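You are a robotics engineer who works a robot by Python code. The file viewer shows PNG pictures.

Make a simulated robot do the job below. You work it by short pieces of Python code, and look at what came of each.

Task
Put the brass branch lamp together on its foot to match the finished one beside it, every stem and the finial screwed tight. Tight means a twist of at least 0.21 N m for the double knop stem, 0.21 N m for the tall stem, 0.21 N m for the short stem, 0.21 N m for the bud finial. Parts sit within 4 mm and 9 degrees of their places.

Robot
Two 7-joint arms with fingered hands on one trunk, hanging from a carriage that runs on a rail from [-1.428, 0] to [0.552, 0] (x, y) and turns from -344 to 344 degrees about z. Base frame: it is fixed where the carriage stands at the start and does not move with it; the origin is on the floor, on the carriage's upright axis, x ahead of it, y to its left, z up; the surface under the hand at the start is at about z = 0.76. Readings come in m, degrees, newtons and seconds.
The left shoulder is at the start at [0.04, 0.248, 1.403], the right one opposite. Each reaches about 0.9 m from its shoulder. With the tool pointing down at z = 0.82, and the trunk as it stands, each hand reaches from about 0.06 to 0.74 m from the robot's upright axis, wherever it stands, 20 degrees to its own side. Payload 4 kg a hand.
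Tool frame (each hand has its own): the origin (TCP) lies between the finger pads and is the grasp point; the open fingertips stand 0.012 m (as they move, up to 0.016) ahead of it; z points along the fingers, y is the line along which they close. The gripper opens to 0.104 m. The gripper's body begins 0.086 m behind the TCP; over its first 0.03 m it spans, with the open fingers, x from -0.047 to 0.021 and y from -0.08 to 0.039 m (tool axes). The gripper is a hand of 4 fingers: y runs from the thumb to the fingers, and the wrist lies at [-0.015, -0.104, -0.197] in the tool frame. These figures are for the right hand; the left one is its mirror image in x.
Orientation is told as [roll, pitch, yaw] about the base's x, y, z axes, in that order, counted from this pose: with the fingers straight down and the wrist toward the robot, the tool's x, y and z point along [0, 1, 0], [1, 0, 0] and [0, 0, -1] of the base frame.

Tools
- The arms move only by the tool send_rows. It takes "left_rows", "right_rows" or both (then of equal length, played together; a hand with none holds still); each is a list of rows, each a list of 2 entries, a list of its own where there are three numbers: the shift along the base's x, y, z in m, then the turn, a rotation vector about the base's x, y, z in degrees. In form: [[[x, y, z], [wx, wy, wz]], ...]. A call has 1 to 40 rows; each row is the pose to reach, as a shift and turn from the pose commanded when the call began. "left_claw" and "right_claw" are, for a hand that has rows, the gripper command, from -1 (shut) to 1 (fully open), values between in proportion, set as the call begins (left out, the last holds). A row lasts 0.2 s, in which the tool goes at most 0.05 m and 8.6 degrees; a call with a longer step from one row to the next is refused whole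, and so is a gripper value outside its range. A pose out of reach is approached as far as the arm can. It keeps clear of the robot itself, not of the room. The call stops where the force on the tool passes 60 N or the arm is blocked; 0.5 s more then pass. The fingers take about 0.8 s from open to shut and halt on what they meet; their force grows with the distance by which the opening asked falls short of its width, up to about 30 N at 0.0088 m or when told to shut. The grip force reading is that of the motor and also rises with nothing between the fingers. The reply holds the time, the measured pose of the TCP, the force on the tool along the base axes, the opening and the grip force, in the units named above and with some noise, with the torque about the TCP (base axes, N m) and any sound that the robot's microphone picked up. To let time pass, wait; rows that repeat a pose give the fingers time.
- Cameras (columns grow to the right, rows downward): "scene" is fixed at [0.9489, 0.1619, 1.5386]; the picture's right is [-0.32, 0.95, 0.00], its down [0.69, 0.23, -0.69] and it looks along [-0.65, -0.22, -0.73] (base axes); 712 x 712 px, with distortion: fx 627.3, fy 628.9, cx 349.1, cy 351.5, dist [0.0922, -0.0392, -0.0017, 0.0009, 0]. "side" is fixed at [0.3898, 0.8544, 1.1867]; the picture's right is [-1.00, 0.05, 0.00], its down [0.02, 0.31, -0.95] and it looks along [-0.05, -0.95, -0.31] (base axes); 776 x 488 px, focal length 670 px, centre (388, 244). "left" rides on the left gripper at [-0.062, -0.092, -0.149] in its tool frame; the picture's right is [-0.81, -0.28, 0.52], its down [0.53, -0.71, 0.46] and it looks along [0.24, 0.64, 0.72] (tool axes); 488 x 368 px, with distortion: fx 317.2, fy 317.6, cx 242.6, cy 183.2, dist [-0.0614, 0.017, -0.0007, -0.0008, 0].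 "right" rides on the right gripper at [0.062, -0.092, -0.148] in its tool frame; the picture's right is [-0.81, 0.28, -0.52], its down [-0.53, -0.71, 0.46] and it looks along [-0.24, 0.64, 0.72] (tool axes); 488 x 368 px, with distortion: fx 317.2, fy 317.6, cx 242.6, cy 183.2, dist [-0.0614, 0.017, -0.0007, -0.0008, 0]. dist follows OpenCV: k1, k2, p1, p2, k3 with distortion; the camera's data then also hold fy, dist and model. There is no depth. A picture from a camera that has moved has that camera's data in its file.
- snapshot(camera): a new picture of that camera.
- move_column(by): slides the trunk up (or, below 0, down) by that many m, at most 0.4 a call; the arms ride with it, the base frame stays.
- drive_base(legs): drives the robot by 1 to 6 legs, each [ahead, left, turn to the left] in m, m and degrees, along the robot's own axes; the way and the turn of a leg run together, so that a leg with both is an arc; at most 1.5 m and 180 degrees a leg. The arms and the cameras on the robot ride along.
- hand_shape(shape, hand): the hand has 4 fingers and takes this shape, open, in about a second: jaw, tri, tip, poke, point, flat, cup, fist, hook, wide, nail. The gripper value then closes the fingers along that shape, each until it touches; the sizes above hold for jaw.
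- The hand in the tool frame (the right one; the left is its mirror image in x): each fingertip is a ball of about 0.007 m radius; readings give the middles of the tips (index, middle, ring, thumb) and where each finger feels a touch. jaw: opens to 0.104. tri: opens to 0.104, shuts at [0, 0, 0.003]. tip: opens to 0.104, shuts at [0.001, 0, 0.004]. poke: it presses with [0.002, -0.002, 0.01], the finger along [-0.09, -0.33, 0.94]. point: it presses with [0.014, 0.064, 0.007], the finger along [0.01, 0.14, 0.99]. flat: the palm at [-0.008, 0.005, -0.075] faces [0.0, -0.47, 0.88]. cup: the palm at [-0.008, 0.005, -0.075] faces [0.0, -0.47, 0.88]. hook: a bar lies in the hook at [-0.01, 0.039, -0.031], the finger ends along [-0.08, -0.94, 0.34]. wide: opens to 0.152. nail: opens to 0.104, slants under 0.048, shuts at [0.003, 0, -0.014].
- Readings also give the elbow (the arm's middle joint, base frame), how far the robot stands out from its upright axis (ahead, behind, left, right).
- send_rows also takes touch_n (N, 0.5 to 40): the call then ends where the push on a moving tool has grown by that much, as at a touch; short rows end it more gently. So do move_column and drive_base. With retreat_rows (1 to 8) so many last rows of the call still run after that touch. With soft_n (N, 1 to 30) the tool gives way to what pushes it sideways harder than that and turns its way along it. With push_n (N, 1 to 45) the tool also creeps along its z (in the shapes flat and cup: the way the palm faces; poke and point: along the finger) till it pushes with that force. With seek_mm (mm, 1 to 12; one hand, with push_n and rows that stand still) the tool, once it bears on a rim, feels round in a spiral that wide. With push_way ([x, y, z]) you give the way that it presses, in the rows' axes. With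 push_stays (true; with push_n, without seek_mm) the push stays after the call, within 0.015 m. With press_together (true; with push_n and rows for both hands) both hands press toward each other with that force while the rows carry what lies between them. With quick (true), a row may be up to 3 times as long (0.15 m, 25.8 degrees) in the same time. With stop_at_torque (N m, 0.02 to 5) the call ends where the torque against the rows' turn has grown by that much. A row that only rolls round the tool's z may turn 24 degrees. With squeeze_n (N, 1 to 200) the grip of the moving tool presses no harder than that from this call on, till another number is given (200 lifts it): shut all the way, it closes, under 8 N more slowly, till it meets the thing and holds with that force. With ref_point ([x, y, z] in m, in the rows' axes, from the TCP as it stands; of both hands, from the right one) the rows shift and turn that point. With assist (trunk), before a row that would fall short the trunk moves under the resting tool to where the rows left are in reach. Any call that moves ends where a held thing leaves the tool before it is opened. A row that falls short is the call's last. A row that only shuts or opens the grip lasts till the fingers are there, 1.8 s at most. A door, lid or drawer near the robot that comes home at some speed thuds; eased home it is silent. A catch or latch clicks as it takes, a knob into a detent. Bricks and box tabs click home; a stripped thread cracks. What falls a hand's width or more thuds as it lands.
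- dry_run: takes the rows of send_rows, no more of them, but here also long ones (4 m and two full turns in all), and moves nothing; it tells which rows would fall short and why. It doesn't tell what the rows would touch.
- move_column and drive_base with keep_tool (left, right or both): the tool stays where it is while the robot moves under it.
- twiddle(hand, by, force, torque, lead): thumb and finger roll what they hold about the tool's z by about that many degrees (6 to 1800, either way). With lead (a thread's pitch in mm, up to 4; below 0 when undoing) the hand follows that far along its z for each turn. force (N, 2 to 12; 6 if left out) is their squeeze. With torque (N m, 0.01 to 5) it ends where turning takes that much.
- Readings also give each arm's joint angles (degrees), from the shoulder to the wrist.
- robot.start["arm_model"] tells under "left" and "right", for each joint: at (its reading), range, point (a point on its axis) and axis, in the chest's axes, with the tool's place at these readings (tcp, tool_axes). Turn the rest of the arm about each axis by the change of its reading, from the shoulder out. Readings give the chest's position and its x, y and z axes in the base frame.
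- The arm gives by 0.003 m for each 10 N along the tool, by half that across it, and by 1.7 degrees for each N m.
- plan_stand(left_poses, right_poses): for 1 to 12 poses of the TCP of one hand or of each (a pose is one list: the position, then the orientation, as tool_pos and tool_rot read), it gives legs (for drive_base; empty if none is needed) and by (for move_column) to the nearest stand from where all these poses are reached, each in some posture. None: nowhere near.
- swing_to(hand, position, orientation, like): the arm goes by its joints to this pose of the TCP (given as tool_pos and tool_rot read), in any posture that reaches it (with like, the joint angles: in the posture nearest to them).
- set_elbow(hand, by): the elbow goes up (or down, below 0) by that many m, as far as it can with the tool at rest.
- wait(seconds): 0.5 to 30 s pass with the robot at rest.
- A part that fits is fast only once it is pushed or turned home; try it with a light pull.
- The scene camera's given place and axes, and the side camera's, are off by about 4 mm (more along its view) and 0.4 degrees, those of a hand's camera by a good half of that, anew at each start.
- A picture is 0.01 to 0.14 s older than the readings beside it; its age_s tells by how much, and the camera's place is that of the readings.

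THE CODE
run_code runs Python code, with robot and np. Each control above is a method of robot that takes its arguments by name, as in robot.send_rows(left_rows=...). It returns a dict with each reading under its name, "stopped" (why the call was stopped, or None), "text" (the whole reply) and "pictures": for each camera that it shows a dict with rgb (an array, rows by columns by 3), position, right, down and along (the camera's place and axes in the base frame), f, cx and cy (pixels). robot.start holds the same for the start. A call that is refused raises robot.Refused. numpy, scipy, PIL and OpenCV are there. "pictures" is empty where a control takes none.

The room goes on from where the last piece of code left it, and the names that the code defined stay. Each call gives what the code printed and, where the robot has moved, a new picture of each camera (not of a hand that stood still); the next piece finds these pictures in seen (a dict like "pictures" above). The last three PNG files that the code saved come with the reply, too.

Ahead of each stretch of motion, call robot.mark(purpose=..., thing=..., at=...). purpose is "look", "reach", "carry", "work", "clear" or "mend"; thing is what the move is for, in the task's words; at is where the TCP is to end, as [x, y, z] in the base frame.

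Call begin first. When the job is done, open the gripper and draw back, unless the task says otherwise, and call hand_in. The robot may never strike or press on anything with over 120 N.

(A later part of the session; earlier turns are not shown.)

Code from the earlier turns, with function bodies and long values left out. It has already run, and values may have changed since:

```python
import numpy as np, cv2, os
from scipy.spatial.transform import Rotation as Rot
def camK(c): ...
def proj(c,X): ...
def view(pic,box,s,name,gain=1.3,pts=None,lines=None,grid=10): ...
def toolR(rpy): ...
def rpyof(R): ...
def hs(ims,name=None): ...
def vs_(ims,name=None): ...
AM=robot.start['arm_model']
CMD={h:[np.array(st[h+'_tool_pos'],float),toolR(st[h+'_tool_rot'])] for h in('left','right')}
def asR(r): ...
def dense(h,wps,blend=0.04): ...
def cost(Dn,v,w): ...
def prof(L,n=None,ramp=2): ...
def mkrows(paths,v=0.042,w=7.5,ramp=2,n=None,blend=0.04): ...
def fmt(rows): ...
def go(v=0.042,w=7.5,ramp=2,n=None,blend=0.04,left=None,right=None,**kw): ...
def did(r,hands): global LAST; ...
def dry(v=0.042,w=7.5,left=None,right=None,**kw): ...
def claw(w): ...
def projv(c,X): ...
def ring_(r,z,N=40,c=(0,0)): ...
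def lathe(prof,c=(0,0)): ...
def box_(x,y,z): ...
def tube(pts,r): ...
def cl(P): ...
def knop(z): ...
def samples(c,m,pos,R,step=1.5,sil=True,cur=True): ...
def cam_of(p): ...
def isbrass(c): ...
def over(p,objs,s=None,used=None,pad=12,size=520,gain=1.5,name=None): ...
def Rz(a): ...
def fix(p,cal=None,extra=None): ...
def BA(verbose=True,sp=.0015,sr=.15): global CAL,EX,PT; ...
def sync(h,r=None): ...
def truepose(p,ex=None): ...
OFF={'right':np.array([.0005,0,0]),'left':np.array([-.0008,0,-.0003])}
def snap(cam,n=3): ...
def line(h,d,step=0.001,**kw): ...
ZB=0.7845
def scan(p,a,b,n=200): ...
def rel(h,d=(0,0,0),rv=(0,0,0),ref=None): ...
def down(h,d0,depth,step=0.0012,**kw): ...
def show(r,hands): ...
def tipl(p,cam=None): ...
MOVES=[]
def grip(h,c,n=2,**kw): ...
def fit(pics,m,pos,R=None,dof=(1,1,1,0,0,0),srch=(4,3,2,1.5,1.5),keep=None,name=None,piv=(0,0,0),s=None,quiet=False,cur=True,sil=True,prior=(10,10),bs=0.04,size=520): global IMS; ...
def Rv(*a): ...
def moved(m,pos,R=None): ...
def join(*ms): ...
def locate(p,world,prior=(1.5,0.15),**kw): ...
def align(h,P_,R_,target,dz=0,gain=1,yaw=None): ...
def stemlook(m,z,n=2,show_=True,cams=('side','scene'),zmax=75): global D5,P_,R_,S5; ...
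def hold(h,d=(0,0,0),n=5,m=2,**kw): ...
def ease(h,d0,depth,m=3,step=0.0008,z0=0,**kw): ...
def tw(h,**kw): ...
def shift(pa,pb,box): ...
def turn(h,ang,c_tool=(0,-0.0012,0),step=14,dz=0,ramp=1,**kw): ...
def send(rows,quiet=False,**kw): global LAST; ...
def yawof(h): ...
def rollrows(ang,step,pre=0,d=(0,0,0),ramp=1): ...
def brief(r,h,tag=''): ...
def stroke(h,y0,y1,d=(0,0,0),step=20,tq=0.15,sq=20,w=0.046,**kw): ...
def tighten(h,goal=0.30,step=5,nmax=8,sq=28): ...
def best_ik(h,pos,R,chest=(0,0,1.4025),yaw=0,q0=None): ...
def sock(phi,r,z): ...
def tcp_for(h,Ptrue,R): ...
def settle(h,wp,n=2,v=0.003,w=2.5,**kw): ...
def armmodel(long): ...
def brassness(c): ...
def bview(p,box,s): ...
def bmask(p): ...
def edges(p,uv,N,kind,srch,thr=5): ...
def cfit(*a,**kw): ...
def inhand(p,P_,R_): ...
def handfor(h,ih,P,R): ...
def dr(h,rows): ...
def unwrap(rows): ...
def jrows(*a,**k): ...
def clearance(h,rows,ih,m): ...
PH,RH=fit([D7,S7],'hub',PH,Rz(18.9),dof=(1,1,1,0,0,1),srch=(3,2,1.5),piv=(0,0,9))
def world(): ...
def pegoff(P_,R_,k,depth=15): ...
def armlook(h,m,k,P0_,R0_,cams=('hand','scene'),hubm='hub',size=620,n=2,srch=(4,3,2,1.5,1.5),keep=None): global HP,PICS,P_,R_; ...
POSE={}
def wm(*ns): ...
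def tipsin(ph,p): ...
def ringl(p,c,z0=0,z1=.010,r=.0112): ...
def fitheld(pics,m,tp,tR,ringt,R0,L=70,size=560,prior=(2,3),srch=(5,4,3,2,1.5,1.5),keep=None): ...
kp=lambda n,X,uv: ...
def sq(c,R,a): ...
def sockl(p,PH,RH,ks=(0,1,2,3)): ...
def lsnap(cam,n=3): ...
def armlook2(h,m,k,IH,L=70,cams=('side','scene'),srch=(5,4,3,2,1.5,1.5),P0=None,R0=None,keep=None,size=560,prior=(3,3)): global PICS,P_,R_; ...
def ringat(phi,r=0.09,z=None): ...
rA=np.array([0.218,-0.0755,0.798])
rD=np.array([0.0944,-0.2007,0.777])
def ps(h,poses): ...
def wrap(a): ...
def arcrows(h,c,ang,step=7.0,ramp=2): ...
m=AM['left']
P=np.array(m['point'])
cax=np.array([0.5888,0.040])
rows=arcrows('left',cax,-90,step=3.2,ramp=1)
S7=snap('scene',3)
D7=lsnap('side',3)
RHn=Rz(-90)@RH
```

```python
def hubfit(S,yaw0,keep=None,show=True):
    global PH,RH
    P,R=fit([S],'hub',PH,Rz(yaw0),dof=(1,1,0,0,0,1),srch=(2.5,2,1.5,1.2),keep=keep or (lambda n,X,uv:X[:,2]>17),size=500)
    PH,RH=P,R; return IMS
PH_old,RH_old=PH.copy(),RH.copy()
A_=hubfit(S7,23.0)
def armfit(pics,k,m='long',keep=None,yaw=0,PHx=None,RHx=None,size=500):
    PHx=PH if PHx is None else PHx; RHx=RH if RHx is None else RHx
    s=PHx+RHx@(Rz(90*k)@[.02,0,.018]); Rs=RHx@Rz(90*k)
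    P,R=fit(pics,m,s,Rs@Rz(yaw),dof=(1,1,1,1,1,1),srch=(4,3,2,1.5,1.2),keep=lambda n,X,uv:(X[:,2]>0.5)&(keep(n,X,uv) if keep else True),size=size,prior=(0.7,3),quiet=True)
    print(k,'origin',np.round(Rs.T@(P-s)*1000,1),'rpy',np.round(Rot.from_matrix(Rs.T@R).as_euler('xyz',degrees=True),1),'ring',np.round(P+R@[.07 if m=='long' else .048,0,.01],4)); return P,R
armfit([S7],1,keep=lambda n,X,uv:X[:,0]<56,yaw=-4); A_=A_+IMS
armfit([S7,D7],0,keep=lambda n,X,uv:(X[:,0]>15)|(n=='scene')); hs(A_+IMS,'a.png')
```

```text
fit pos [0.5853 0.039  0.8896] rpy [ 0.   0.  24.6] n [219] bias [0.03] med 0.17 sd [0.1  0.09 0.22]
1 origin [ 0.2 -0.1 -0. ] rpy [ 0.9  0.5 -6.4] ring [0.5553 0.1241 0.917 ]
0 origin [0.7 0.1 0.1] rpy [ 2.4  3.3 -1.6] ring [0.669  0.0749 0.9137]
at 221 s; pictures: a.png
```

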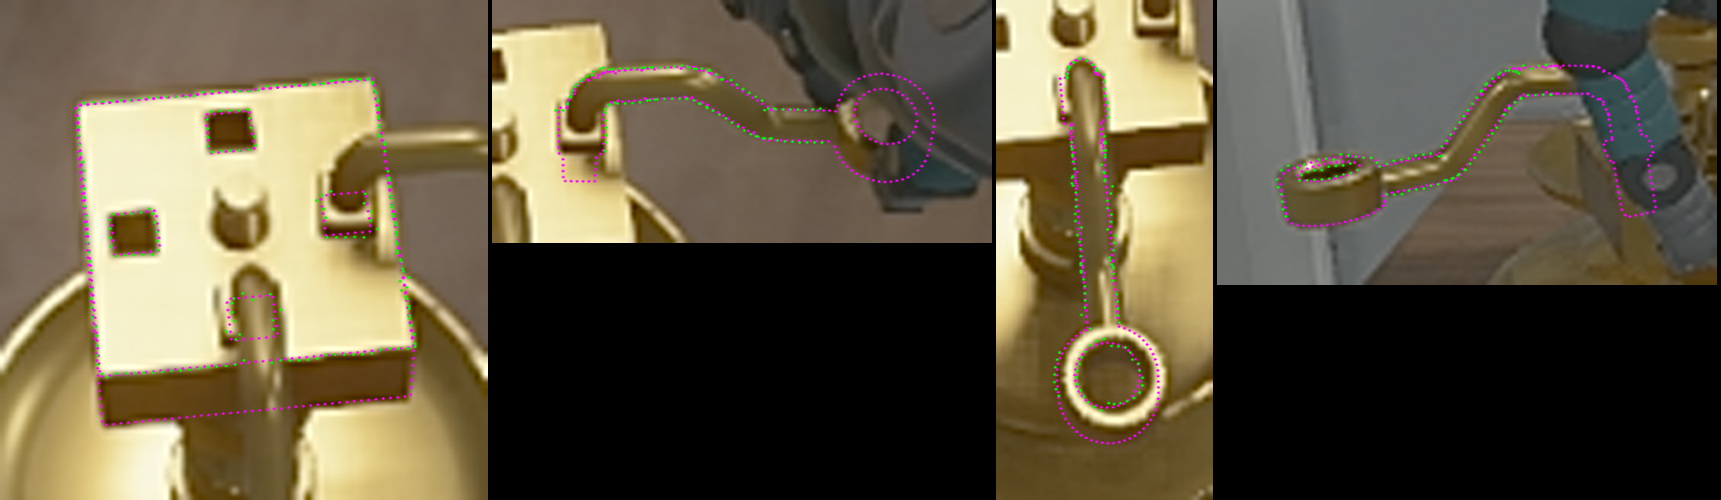

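```python
sC=PH+RH@(Rz(90)@[.02,0,.018])
w0=rel('left',d=(0,0,-1),rv=(0,0,6.2),ref=sC+[0.003,0,0])
r=go(left=[w0],v=0.004,w=3,ramp=1)
robot.mark(purpose='clear',thing='long arm in the square hub',at=list(map(float,CMD['left'][0]+[0,0,0.04])))
r=grip('left',claw(0.034),2)
S7=snap('scene',3); A_=hubfit(S7,24.6); armfit([S7],1,keep=lambda n,X,uv:X[:,0]<56,yaw=0); hs(A_+IMS,'a.png')
p0=CMD['left'][0].copy(); pA=np.array([0.219,-0.0755,0.812])
pathA=[(p0+[0,0,0.04],None,0.02),((0.44,0.08,0.965),(0,0,-115),0.08),(pA+[0.01,0.005,0.045],(0,0,-88),0.04),(pA,(0,0,-88))]
dry(left=pathA)
```

```text
t 222.9 stopped: None
  left pos [0.5522, 0.1218, 0.9211] rot [2.8, -1.3, -140.9] d(mm) [-1.5 -0.1 -2.4] F [0.3, 0.5, -0.8] T [-0.02, -0.02, 0.03] w 0.012 ff 11.1
    q [62.0, 10.5, -81.5, 30.7, 106.7, -87.6, -127.8] elbow [0.3293, 0.2767, 1.2537] tips [[-0.0074, 0.0118, 0.0041], [0.0086, 0.0103, 0.003], [0.0252, -0.0038, -0.0668], [0.0012, -0.0153, 0.0035]]
  | left_touch: [[-0.0074, 0.0069, 0.0038], [0.0059, 0.007, 0.0039], -, [0.0002, -0.0123, 0.0025]]
t 224.2 stopped: None
  left pos [0.5521, 0.122, 0.9211] rot [2.8, -1.3, -140.9] d(mm) [-1.6  0.1 -2.4] F [0.6, 0.2, 1.1] T [0.01, -0.01, 0.03] w 0.034 ff 0.0
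    q [62.0, 10.5, -81.5, 30.7, 106.7, -87.7, -127.9] elbow [0.3293, 0.2767, 1.2537] tips [[-0.009, 0.0231, 0.0043], [0.0091, 0.0236, 0.0048], [0.0254, -0.0073, -0.0561], [-0.0001, -0.0251, 0.0025]]
  | left_mean force: [0.11, -0.18, 0.02]
  | right_mean force: [0.15, -0.18, 0.0]
fit pos [0.5851 0.0388 0.8896] rpy [ 0.   0.  24.2] n [220] bias [0.05] med 0.16 sd [0.1  0.09 0.22]
1 origin [ 0.7 -0.1 -0. ] rpy [ 0.4  2.4 -0.8] ring [0.5489 0.1223 0.9147]
14 rows: every row is in reach
at 224 s; pictures: scene, left, side, a.png
```

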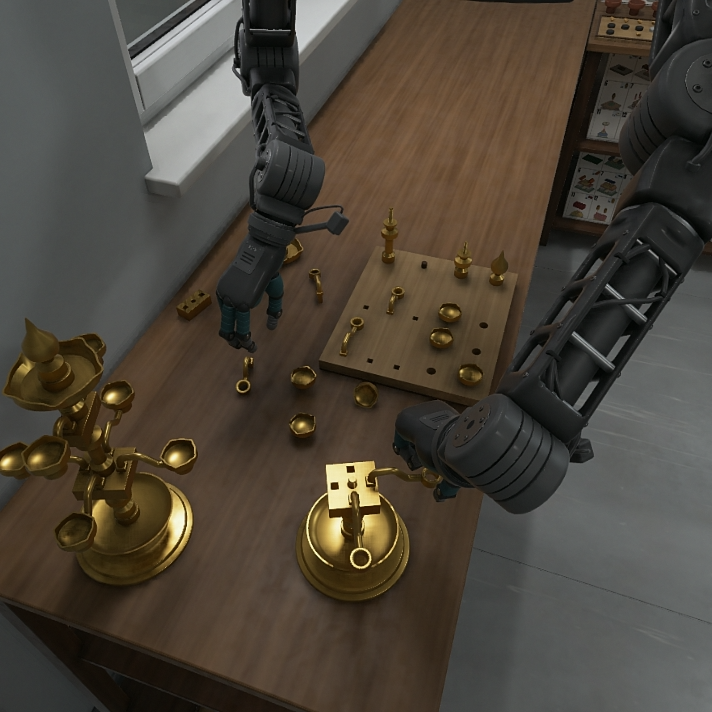

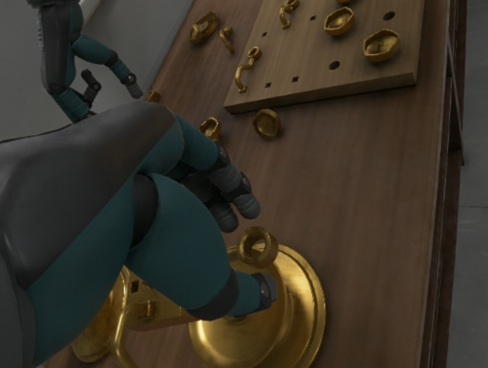

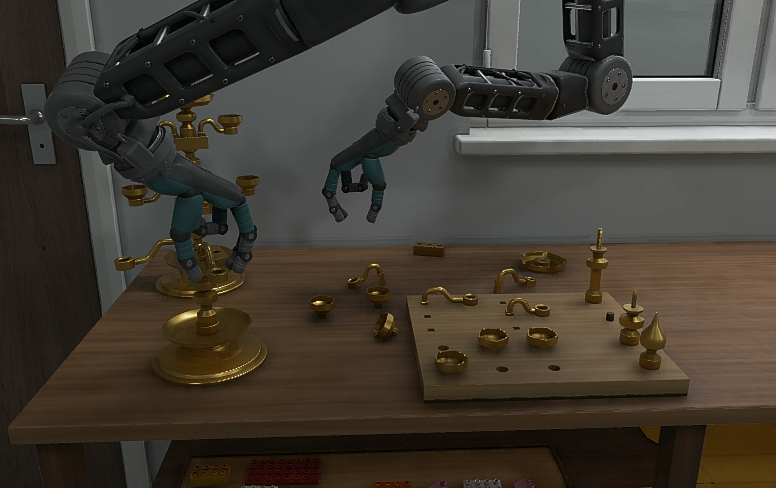

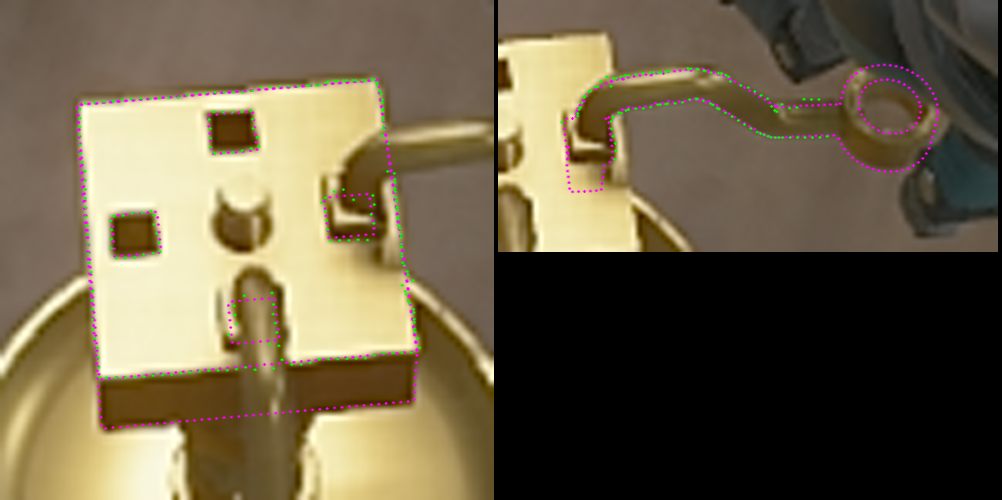

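```python
robot.mark(purpose='reach',thing='long arm on the board',at=[0.219,-0.0755,0.799])
r=go(left=pathA,left_claw=claw(0.030))
Lx=snap('left',2); Dx=snap('side',3); Sx=snap('scene',3)
locate(Lx,wm('tall','B','A'),size=500); A_=IMS[:1]
cA=POSE['A'][0]+POSE['A'][1]@[.07,0,0]
tp,tR=truepose(Lx); print('ring in tool',np.round(tR.T@(cA+[0,0,0.0075]-tp)*1000,1),'TCP over board',(tp[2]-ZB)*1000)
def around(p,c,w,s,**k):
    u=proj(cam_of(p),np.array(c)[None])[0]; return view(p,(u[0]-w,u[1]-w,u[0]+w,u[1]+w),s,None,grid=0,**k)
hs(A_+[around(Sx,cA+[0,0,.015],30,8,lines=tipsin(Lx,Sx)+ringl(Sx,cA)),around(Dx,cA+[0,0,.015],30,8,lines=tipsin(Lx,Dx)+ringl(Dx,cA))],'a.png')
```

```text
t 227.7 stopped: None
  left pos [0.2137, -0.0743, 0.8089] rot [0.4, 0.5, -88.1] d(mm) [-5.3  1.2 -3.1] F [0.4, -0.7, 0.7] T [-0.05, 0.0, 0.0] w 0.0306 ff 0.1
    q [29.4, 24.6, -95.1, 98.1, 29.7, -36.7, -2.7] elbow [0.1911, 0.3575, 1.1363] tips [[-0.0087, 0.0217, 0.0048], [0.0091, 0.0217, 0.0046], [0.0249, -0.0067, -0.0542], [-0.0003, -0.023, 0.0031]]
hand true-cmd mm [-2.8  0.  -2.2] true-read [ 2.5 -1.2  0.9] rot [ 0.12 -0.06  0.05]
ring in tool [ 2.4  0.3 18.1] TCP over board 25.28037463654642
at 228 s; pictures: scene, left, side, a.png
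```

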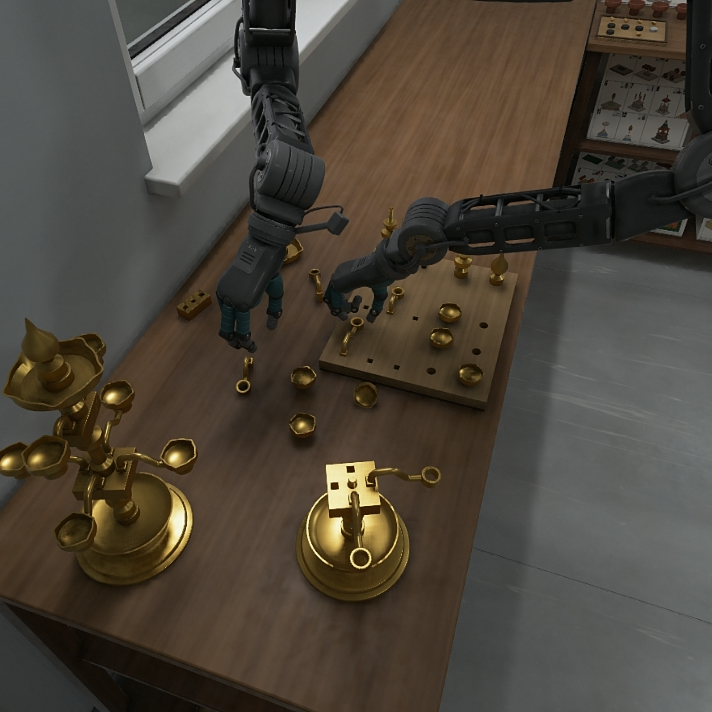

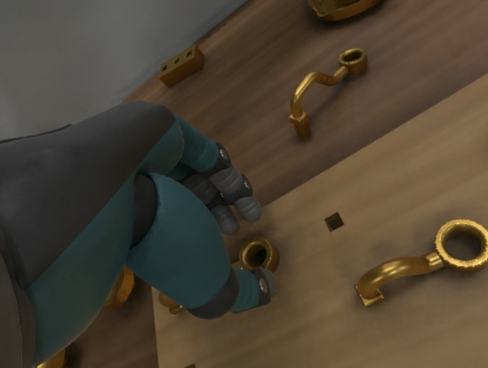

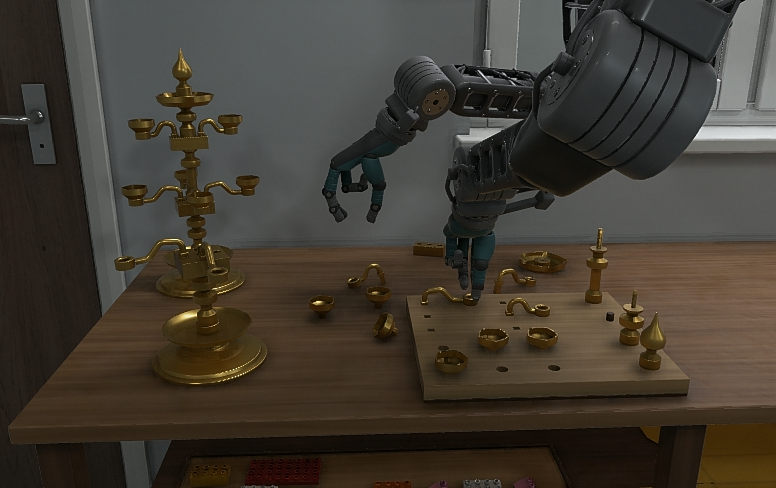

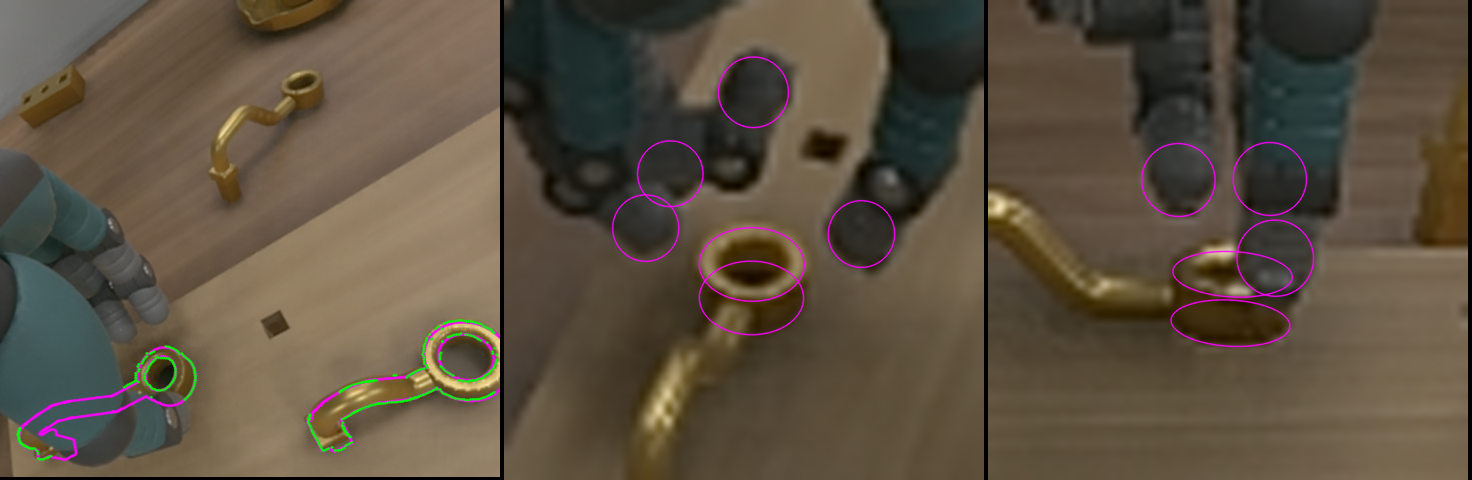

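```python
def down(h,dxy,dz,n=6,m=3,**kw):
    rows=np.zeros((n,6)); w=np.linspace(1,0.22,n); rows[:,2]=-dz/1000*np.cumsum(w)/w.sum(); s=np.minimum(1,np.arange(1,n+1)/m); rows[:,0]=dxy[0]/1000*s; rows[:,1]=dxy[1]/1000*s
    return send({h:rows},**kw)
r=down('left',(2.5,-1.3),13.3)
r=grip('left',-1,4,squeeze_n=13)
Lx=snap('left',2); Dx=snap('side',3); Sx=snap('scene',3)
locate(Lx,wm('B','A'),size=500); A_=IMS[:1]
tp,tR=truepose(Lx); print('ring in tool',np.round(tR.T@(cA+[0,0,0.0075]-tp)*1000,1),'TCP over board',(tp[2]-ZB)*1000)
hs(A_+[around(Sx,cA+[0,0,.015],30,8,lines=tipsin(Lx,Sx)+ringl(Sx,cA)),around(Dx,cA+[0,0,.015],30,8,lines=tipsin(Lx,Dx)+ringl(Dx,cA))],'a.png')
```

```text
t 229.3 stopped: None
  left pos [0.2174, -0.0775, 0.795] rot [0.3, 0.5, -88.1] d(mm) [-4.1 -0.7 -3.7] F [0.0, 0.4, 0.5] T [-0.03, 0.03, -0.03] w 0.0304 ff 0.1
    q [29.3, 23.1, -95.5, 94.6, 30.7, -34.7, -3.8] elbow [0.1904, 0.3485, 1.1315] tips [[-0.0076, 0.0212, 0.0042], [0.0091, 0.0217, 0.0046], [0.0249, -0.0067, -0.0542], [-0.0003, -0.023, 0.0031]]
  | left_touch: [[-0.0133, 0.0221, 0.0126], -, -, -]
t 231.1 stopped: None
  left pos [0.2179, -0.0771, 0.7949] rot [0.4, 0.6, -88.0] d(mm) [-3.6 -0.3 -3.8] F [1.2, 0.7, 1.5] T [-0.01, -0.03, 0.01] w 0.0146 ff 10.7
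    q [29.3, 23.2, -95.5, 94.7, 30.7, -34.7, -3.8] elbow [0.1904, 0.3485, 1.1315] tips [[-0.0092, 0.0143, 0.0046], [0.0093, 0.0113, 0.0031], [0.0256, -0.0067, -0.0608], [-0.0014, -0.0162, 0.003]]
  | left_mean force: [0.2, 0.07, 1.21]
  | left_touch: [[-0.0066, 0.0103, 0.0052], [0.004, 0.0082, 0.0032], -, [-0.001, -0.01, 0.0035]]
  | right_mean force: [0.07, -0.03, 0.0]
hand true-cmd mm [-1.4  0.1 -2.4] true-read [2.2 0.4 1.4] rot [-0.21 -0.31  0.33]
ring in tool [-1.4 -1.2  4.6] TCP over board 11.817949884324497
at 231 s; pictures: scene, left, side, a.png
```

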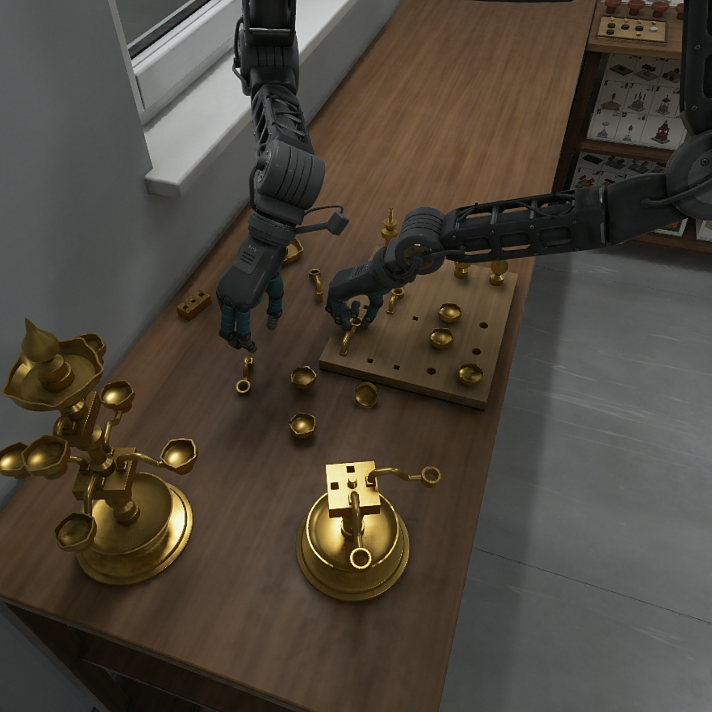

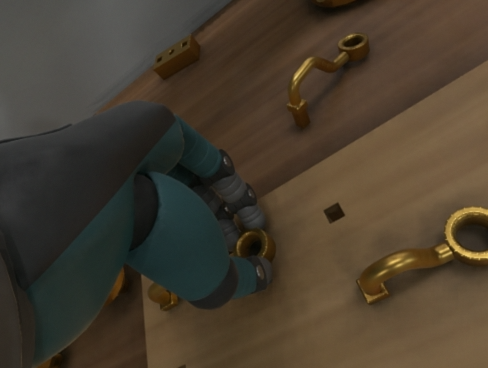

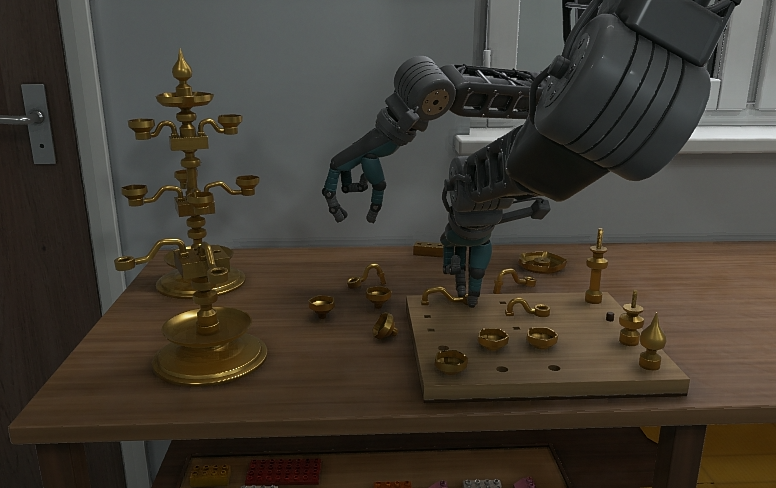

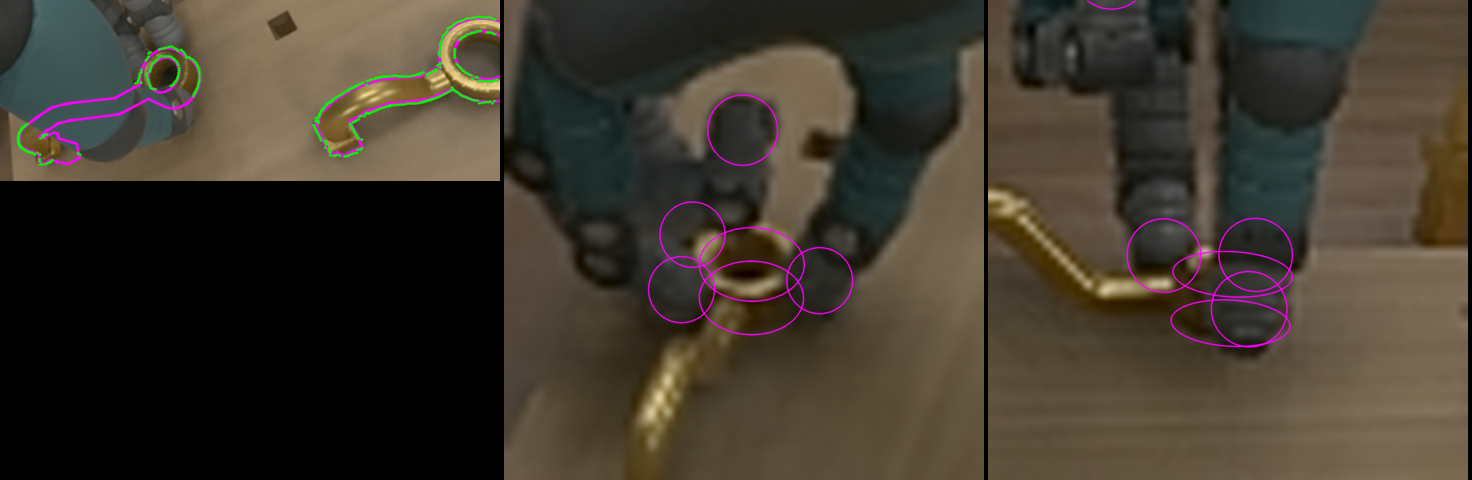

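```python
k=2; s_=PH+RH@(Rz(90*k)@[.02,0,.018]); Rs=RH@Rz(90*k)
robot.mark(purpose='carry',thing='long arm to the square hub',at=[0.505,0.002,0.922])
rows=np.zeros((8,6)); rows[:,2]=np.cumsum([1,2,3,4,5,6,6,4])/1000; rows[:,4]=-2.5*np.minimum(1,np.arange(1,9)/4)
r=send({'left':rows},left_claw=-1,squeeze_n=13)
Lx=snap('left',2); Dx=snap('side',3); Sx=snap('scene',3)
locate(Lx,wm('B','D'),size=500)
tp,tR=truepose(Lx)
kp3=lambda n,X,uv:(X[:,0]>66) if n=='left' else (X[:,0]<62) if n=='side' else np.ones(len(X),bool)
def multi(pics,m,tp,tR,ringt,yaw,L=70,pitches=(2,-2,-6,-10),keep=None):
    out=[]
    for pt in pitches:
        R0=Rot.from_euler('xyz',[0,pt,yaw],degrees=True).as_matrix(); rc=tp+tR@np.array(ringt)/1000
        P,R=fit(pics,m,rc-R0@[L/1000,0,.005],R0,dof=(1,1,1,1,1,1),piv=(L,0,5),srch=(4,3,2,1.5,1.2),prior=(2,3),size=500,keep=keep); out.append((P,R,IMS))
    return out
O=multi([Dx,Sx,Lx],'long',tp,tR,(-1,-0.5,6.5),180,keep=kp3)
vs_([hs(o[2],None) for o in O[:3]],'a.png')
```

```text
t 233.0 stopped: stopped in row 8 (left hand): the held thing left the tool; the commanded pose is now the measured one
  left pos [0.2176, -0.0766, 0.8141] rot [2.8, 0.2, -87.9] d(mm) [-3.9  0.2 -2.6] F [0.8, 0.8, 0.3] T [-0.01, 0.03, 0.0] w 0.0 ff 0.0
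    q [28.0, 24.7, -93.9, 99.3, 25.5, -37.8, -1.6] elbow [0.1823, 0.3554, 1.1329] tips [[-0.0082, 0.0077, 0.0044], [0.0087, 0.0047, 0.0036], [0.025, -0.0066, -0.0557], [0.0002, -0.0081, 0.0029]]
hand true-cmd mm [-2.3  0.3 -1.1] true-read [1.6 0.1 1.5] rot [ 0.22 -0.04  0.29]
fit pos [ 0.2876 -0.0753  0.8077] rpy [ -0.4   3.3 179.4] n [53, 66, 35] bias [-0.04 -0.06  0.06] med 0.27 sd [0.18 0.27 0.41 1.   0.53 0.43]
fit pos [ 0.2885 -0.0727  0.803 ] rpy [   3.1   -0.5 -178.6] n [52, 67, 38] bias [-0.1  -0.13  0.04] med 0.29 sd [0.18 0.27 0.4  0.89 0.48 0.33]
fit pos [ 0.2885 -0.0727  0.8025] rpy [   3.4   -1.  -178.7] n [52, 69, 38] bias [-0.14 -0.13  0.01] med 0.3 sd [0.17 0.26 0.38 0.88 0.49 0.32]
fit pos [ 0.287  -0.0745  0.7895] rpy [   2.2   -9.8 -179.1] n [64, 84, 34] bias [-0.03 -0.11  0.06] med 0.33 sd [0.18 0.26 0.4  0.89 0.52 0.34]
at 233 s; pictures: scene, left, side, a.png
```

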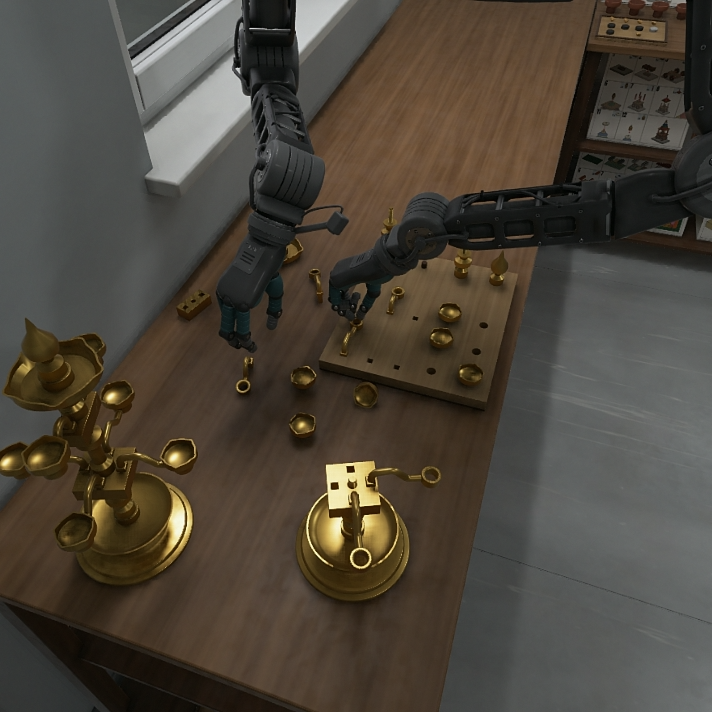

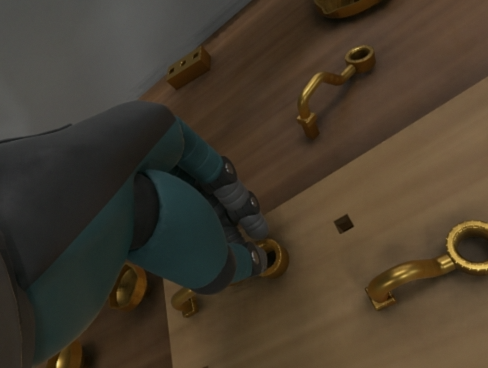

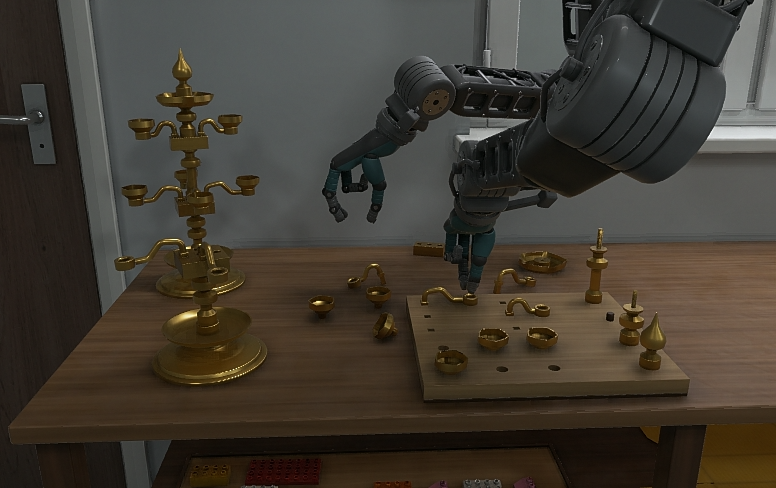

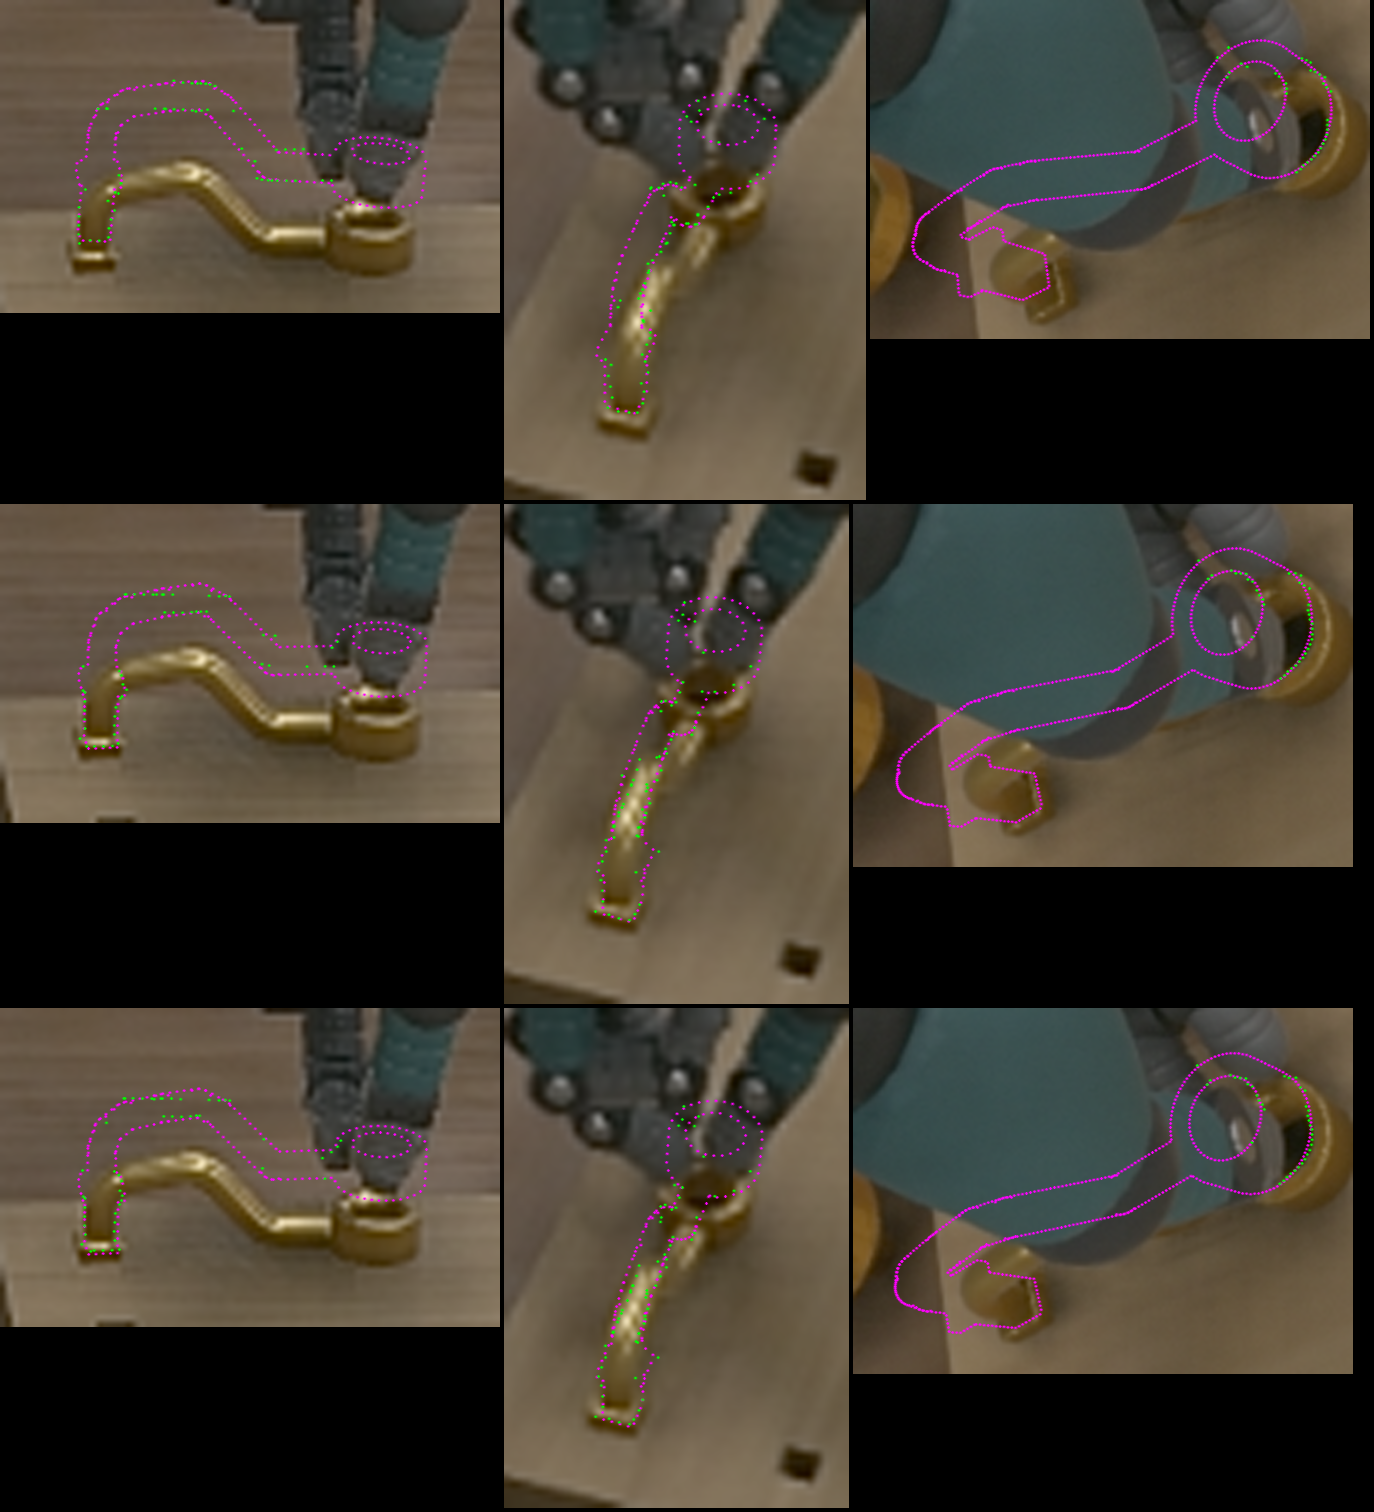

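```python
for mv in MOVES:
    rr=mv[3]; h=list(mv[1])[0]
    if 155<rr['clock']<178: print(rr['clock'],h,len(mv[1][h]),mv[2],rr[h+'_tool_pos'],rr[h+'_tool_rot'],rr[h+'_force'],rr[h+'_width'],rr[h+'_finger_force'],'\n      touch',rr.get(h+'_touch'),'\n      tips',rr[h+'_fingertips'],(rr['stopped'] or '')[:60])
print(r['text'])
```

```text
155.3 right 16 {} [0.5831, 0.039, 0.9364] [0.0, 0.0, 20.1] [0.7, 0.0, -2.1] 0.0459 25.2 
      touch [[0.009, 0.0269, 0.0043], [-0.0089, 0.0273, 0.003], None, [-0.0009, -0.0313, 0.0035]] 
      tips [[0.0093, 0.0307, 0.0038], [-0.0088, 0.031, 0.004], [-0.0255, -0.0036, -0.0662], [-0.0013, -0.0352, 0.0034]] 
156.5 right 5 {} [0.5881, 0.0421, 0.9341] [0.0, -1.0, 19.1] [1.1, -1.1, -6.0] 0.0455 24.6 
      touch [[0.0088, 0.0272, 0.0043], [-0.0085, 0.0267, 0.0037], None, [-0.0015, -0.0316, 0.0025]] 
      tips [[0.0093, 0.0307, 0.0038], [-0.0077, 0.0316, 0.004], [-0.0255, -0.0036, -0.0662], [-0.001, -0.0367, 0.0035]] 
160.8 right 19 {'touch_n': 6} [0.5882, 0.0422, 0.9062] [0.1, -0.9, 19.1] [-1.6, -1.5, -3.6] 0.045 25.0 
      touch [[0.0088, 0.0259, 0.0034], [-0.009, 0.0263, 0.0032], None, [0.0005, -0.0319, 0.0034]] 
      tips [[0.0088, 0.0301, 0.0038], [-0.0094, 0.03, 0.0047], [-0.0255, -0.0036, -0.0662], [0.0013, -0.0368, 0.0033]] stopped in row 19 (right hand): the force on the tool change
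161.2 right 1 {} [0.5882, 0.0422, 0.906] [0.1, -0.9, 19.1] [-1.3, -1.1, -0.7] 0.045 25.1 
      touch [[0.0088, 0.0259, 0.0043], [-0.009, 0.0258, 0.0038], None, [0.0008, -0.0321, 0.0038]] 
      tips [[0.0088, 0.0301, 0.0038], [-0.0094, 0.03, 0.0047], [-0.0255, -0.0036, -0.0662], [0.0011, -0.0361, 0.0034]] 
162.6 right 1 {'right_claw': 0.4615384615384617} [0.589, 0.0423, 0.9039] [0.1, -1.0, 19.1] [-0.1, -0.1, 0.1] 0.078 0.1 
      touch None 
      tips [[0.0089, 0.0447, 0.0046], [-0.0079, 0.045, 0.0046], [-0.0251, -0.0067, -0.0561], [0.0008, -0.0469, 0.003]] 
164.9 right 9 {} [0.426, 0.0559, 0.8282] [0.2, 0.0, 6.3] [-0.2, 0.6, 0.0] 0.0775 0.0 
      touch None 
      tips [[0.0089, 0.0447, 0.0046], [-0.0079, 0.045, 0.0046], [-0.0251, -0.0067, -0.0561], [0.0004, -0.046, 0.0029]] 
166.1 right 4 {'right_claw': -0.4807692307692307} [0.4259, 0.0542, 0.7802] [0.3, 0.0, 6.3] [-1.5, 0.0, -0.3] 0.0294 6.2 
      touch None 
      tips [[0.0078, 0.0179, 0.0029], [-0.0088, 0.0171, 0.003], [-0.0251, -0.0067, -0.0561], [0.0004, -0.0178, 0.0015]] 
167.2 right 4 {} [0.4241, 0.0533, 0.7759] [0.1, -1.9, 4.2] [0.7, -0.4, -0.3] 0.027 0.0 
      touch None 
      tips [[0.0092, 0.0214, 0.0037], [-0.0082, 0.0215, 0.0037], [-0.0251, -0.0068, -0.0556], [-0.0003, -0.0212, 0.0034]] 
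169.2 right 3 {'right_claw': -1, 'squeeze_n': 20} [0.4244, 0.056, 0.7793] [0.1, -2.4, 4.3] [-1.3, 0.4, 8.4] 0.0016 20.1 
      touch [[0.0054, 0.0016, 0.008], [-0.0073, 0.0021, 0.0098], None, [-0.0029, -0.005, 0.0079]] 
      tips [[0.0073, 0.0026, 0.0021], [-0.0093, 0.0051, 0.0038], [-0.0258, -0.0075, -0.0618], [-0.0003, -0.0056, 0.0017]] 
170.3 right 5 {} [0.4246, 0.0527, 0.789] [-0.2, -2.1, 4.2] [-0.3, 0.1, -0.4] 0.0 20.3 
      touch None 
      tips [[0.0087, 0.0013, 0.0024], [-0.0108, -0.0051, -0.001], [-0.0244, -0.0055, -0.0648], [-0.0002, 0.0059, -0.0029]] stopped in row 4 (right hand): the held thing left the tool;
171.9 right 5 {'right_claw': -0.423076923076923} [0.418, 0.0405, 0.8112] [-0.3, -0.2, -11.7] [-0.7, -0.3, 0.2] 0.0302 0.1 
      touch None 
      tips [[0.0085, 0.0227, 0.0037], [-0.0087, 0.021, 0.0036], [-0.0253, -0.0065, -0.0547], [0.0004, -0.0234, 0.0029]] 
173.4 right 6 {} [0.4165, 0.0312, 0.7758] [-0.1, -5.3, -12.9] [0.9, 0.1, -0.2] 0.0302 0.0 
      touch None 
      tips [[0.0085, 0.0227, 0.0037], [-0.0087, 0.021, 0.0036], [-0.0253, -0.0065, -0.0547], [0.0004, -0.0234, 0.0029]] 
175.6 right 5 {'right_claw': -1, 'squeeze_n': 9} [0.4164, 0.0313, 0.7758] [-0.1, -5.3, -12.8] [-0.3, 0.0, -0.4] 0.0039 8.8 
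      touch [[0.0093, 0.0025, 0.0022], [-0.0093, 0.0023, 0.0026], None, [-0.0024, -0.0086, 0.0006]] 
      tips [[0.0085, 0.0081, 0.0042], [-0.0094, 0.0067, 0.0039], [-0.0251, -0.0074, -0.0618], [-0.0004, -0.009, 0.0023]] 
177.0 right 5 {'squeeze_n': 13, 'right_claw': -1} [0.417, 0.0297, 0.8261] [-0.1, -5.3, -12.8] [0.5, -0.6, -1.0] 0.0031 13.0 
      touch [[0.0084, 0.0032, 0.0031], [-0.0093, 0.002, 0.0032], None, [-0.0016, -0.0083, 0.0006]] 
      tips [[0.0085, 0.0081, 0.0042], [-0.0101, 0.0072, 0.0043], [-0.0252, -0.0051, -0.0656], [-0.0011, -0.009, 0.0026]] 
clock: 233.0
left_tool_pos: [0.2176, -0.0766, 0.8141]
left_tool_rot: [2.8, 0.2, -87.9]
left_force: [0.8, 0.8, 0.3]
left_torque: [-0.01, 0.03, 0.0]
left_width: 0.0
left_finger_force: 0.0
left_shape: tri
left_fingertips: [[-0.0082, 0.0077, 0.0044], [0.0087, 0.0047, 0.0036], [0.025, -0.0066, -0.0557], [0.0002, -0.0081, 0.0029]]
left_joint angles: [28.0, 24.7, -93.9, 99.3, 25.5, -37.8, -1.6]
left_elbow: [0.1823, 0.3554, 1.1329]
right_tool_pos: [0.3889, -0.1674, 0.8996]
right_tool_rot: [0.0, 0.1, -19.5]
right_force: [-0.5, 0.2, 0.2]
right_torque: [0.01, 0.02, 0.02]
right_width: 0.0342
right_finger_force: 0.0
right_shape: tri
right_fingertips: [[0.0093, 0.0239, 0.0044], [-0.008, 0.0244, 0.0036], [-0.0253, -0.0067, -0.0564], [-0.0004, -0.0265, 0.0029]]
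right_joint angles: [-16.8, 13.7, -25.1, 116.9, -23.4, -71.4, 51.3]
right_elbow: [-0.0257, -0.3111, 1.0935]
left joints allow a turn about the tool's z of: [60.0, -110.0]
trunk travel left (down, up): [-0.527, 0.236]
robot x, y, heading: [-0.0013, -0.0005, 0.1]
stands out: [0.446, 0.096, 0.419, 0.382]
chest position: [-0.0007, 0.0004, 1.4052]
chest axes: [[1.0, 0.0, 0.0], [0.0, 1.0, 0.0], [0.0, 0.0, 1.0]]
stopped in row 8 (left hand): the held thing left the tool; the commanded pose is now the measured one
at 233 s; pictures: none, as the robot has not moved
```

```python
print('cmd',CMD['left'][0],rpyof(CMD['left'][1]),'true',tp)
Pa,Ra=fit([Dx,Sx],'long',POSE['A'][0],POSE['A'][1],dof=(1,1,0,0,0,1),keep=lambda n,X,uv:(X[:,2]>0.5)&(X[:,0]<60),size=400,name='b.png'); POSE['A']=(Pa,Ra)
off=tp-CMD['left'][0]; OFF['left']=np.array([-0.0018,0.0002,-0.0018])
gA=Pa+Ra@[.015,0,.0225]; yawA=np.degrees(np.arctan2(Ra[1,0],Ra[0,0]))
Rg=toolR((0,0,wrap(yawA+90))); tgt=gA-Rg@[0,-0.0008,0.0015]-OFF['left']; print(tgt,rpyof(Rg))
robot.mark(purpose='mend',thing='long arm on the board: grip anew by the arch',at=list(map(float,tgt)))
p0=CMD['left'][0].copy()
r=go(left=[(p0+[0.02,0,0.006],Rg,0.02),(tgt+[-0.004,0,0.004],Rg,0.01),(tgt,Rg)],v=0.018,left_claw=claw(0.022))
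Lx=snap('left',2); Dx=snap('side',3); Sx=snap('scene',3)
locate(Lx,wm('B','A','D'),size=500); A_=IMS[:1]
tp,tR=truepose(Lx); print('arch in tool',np.round(tR.T@(gA-tp)*1000,1))
hs(A_+[around(Sx,gA,30,8,lines=tipsin(Lx,Sx)),around(Dx,gA,30,8,lines=tipsin(Lx,Dx))],'a.png')
```

```text
cmd [ 0.2215 -0.0768  0.8167] [  2.4985  -0.0872 -88.0019] true [ 0.2192 -0.0765  0.8156]
fit pos [ 0.2889 -0.0748  0.7842] rpy [   0.    0. -179.] n [97, 62] bias [ 0.2  -0.13] med 0.21 sd [0.2  0.27 0.67]
[ 0.2757 -0.0761  0.81  ] [  0.       0.     -88.9906]
t 234.7 stopped: None
  left pos [0.2742, -0.0763, 0.8084] rot [0.2, 0.1, -89.0] d(mm) [-1.5 -0.2 -1.6] F [0.7, 0.5, -0.3] T [-0.02, 0.0, 0.01] w 0.0185 ff 0.1
    q [36.5, 22.2, -96.1, 91.0, 44.1, -32.9, -11.9] elbow [0.224, 0.3412, 1.1497] tips [[-0.0094, 0.0175, 0.0052], [0.0083, 0.0177, 0.0041], [0.025, -0.0068, -0.0551], [0.0006, -0.0191, 0.0025]]
hand true-cmd mm [-1.3 -0.4 -1.1] true-read [ 0.2 -0.2  0.6] rot [ 0.07 -0.6   0.11]
arch in tool [-0.6 -1.4  2.2]
at 235 s; pictures: scene, left, side, b.png, a.png
```

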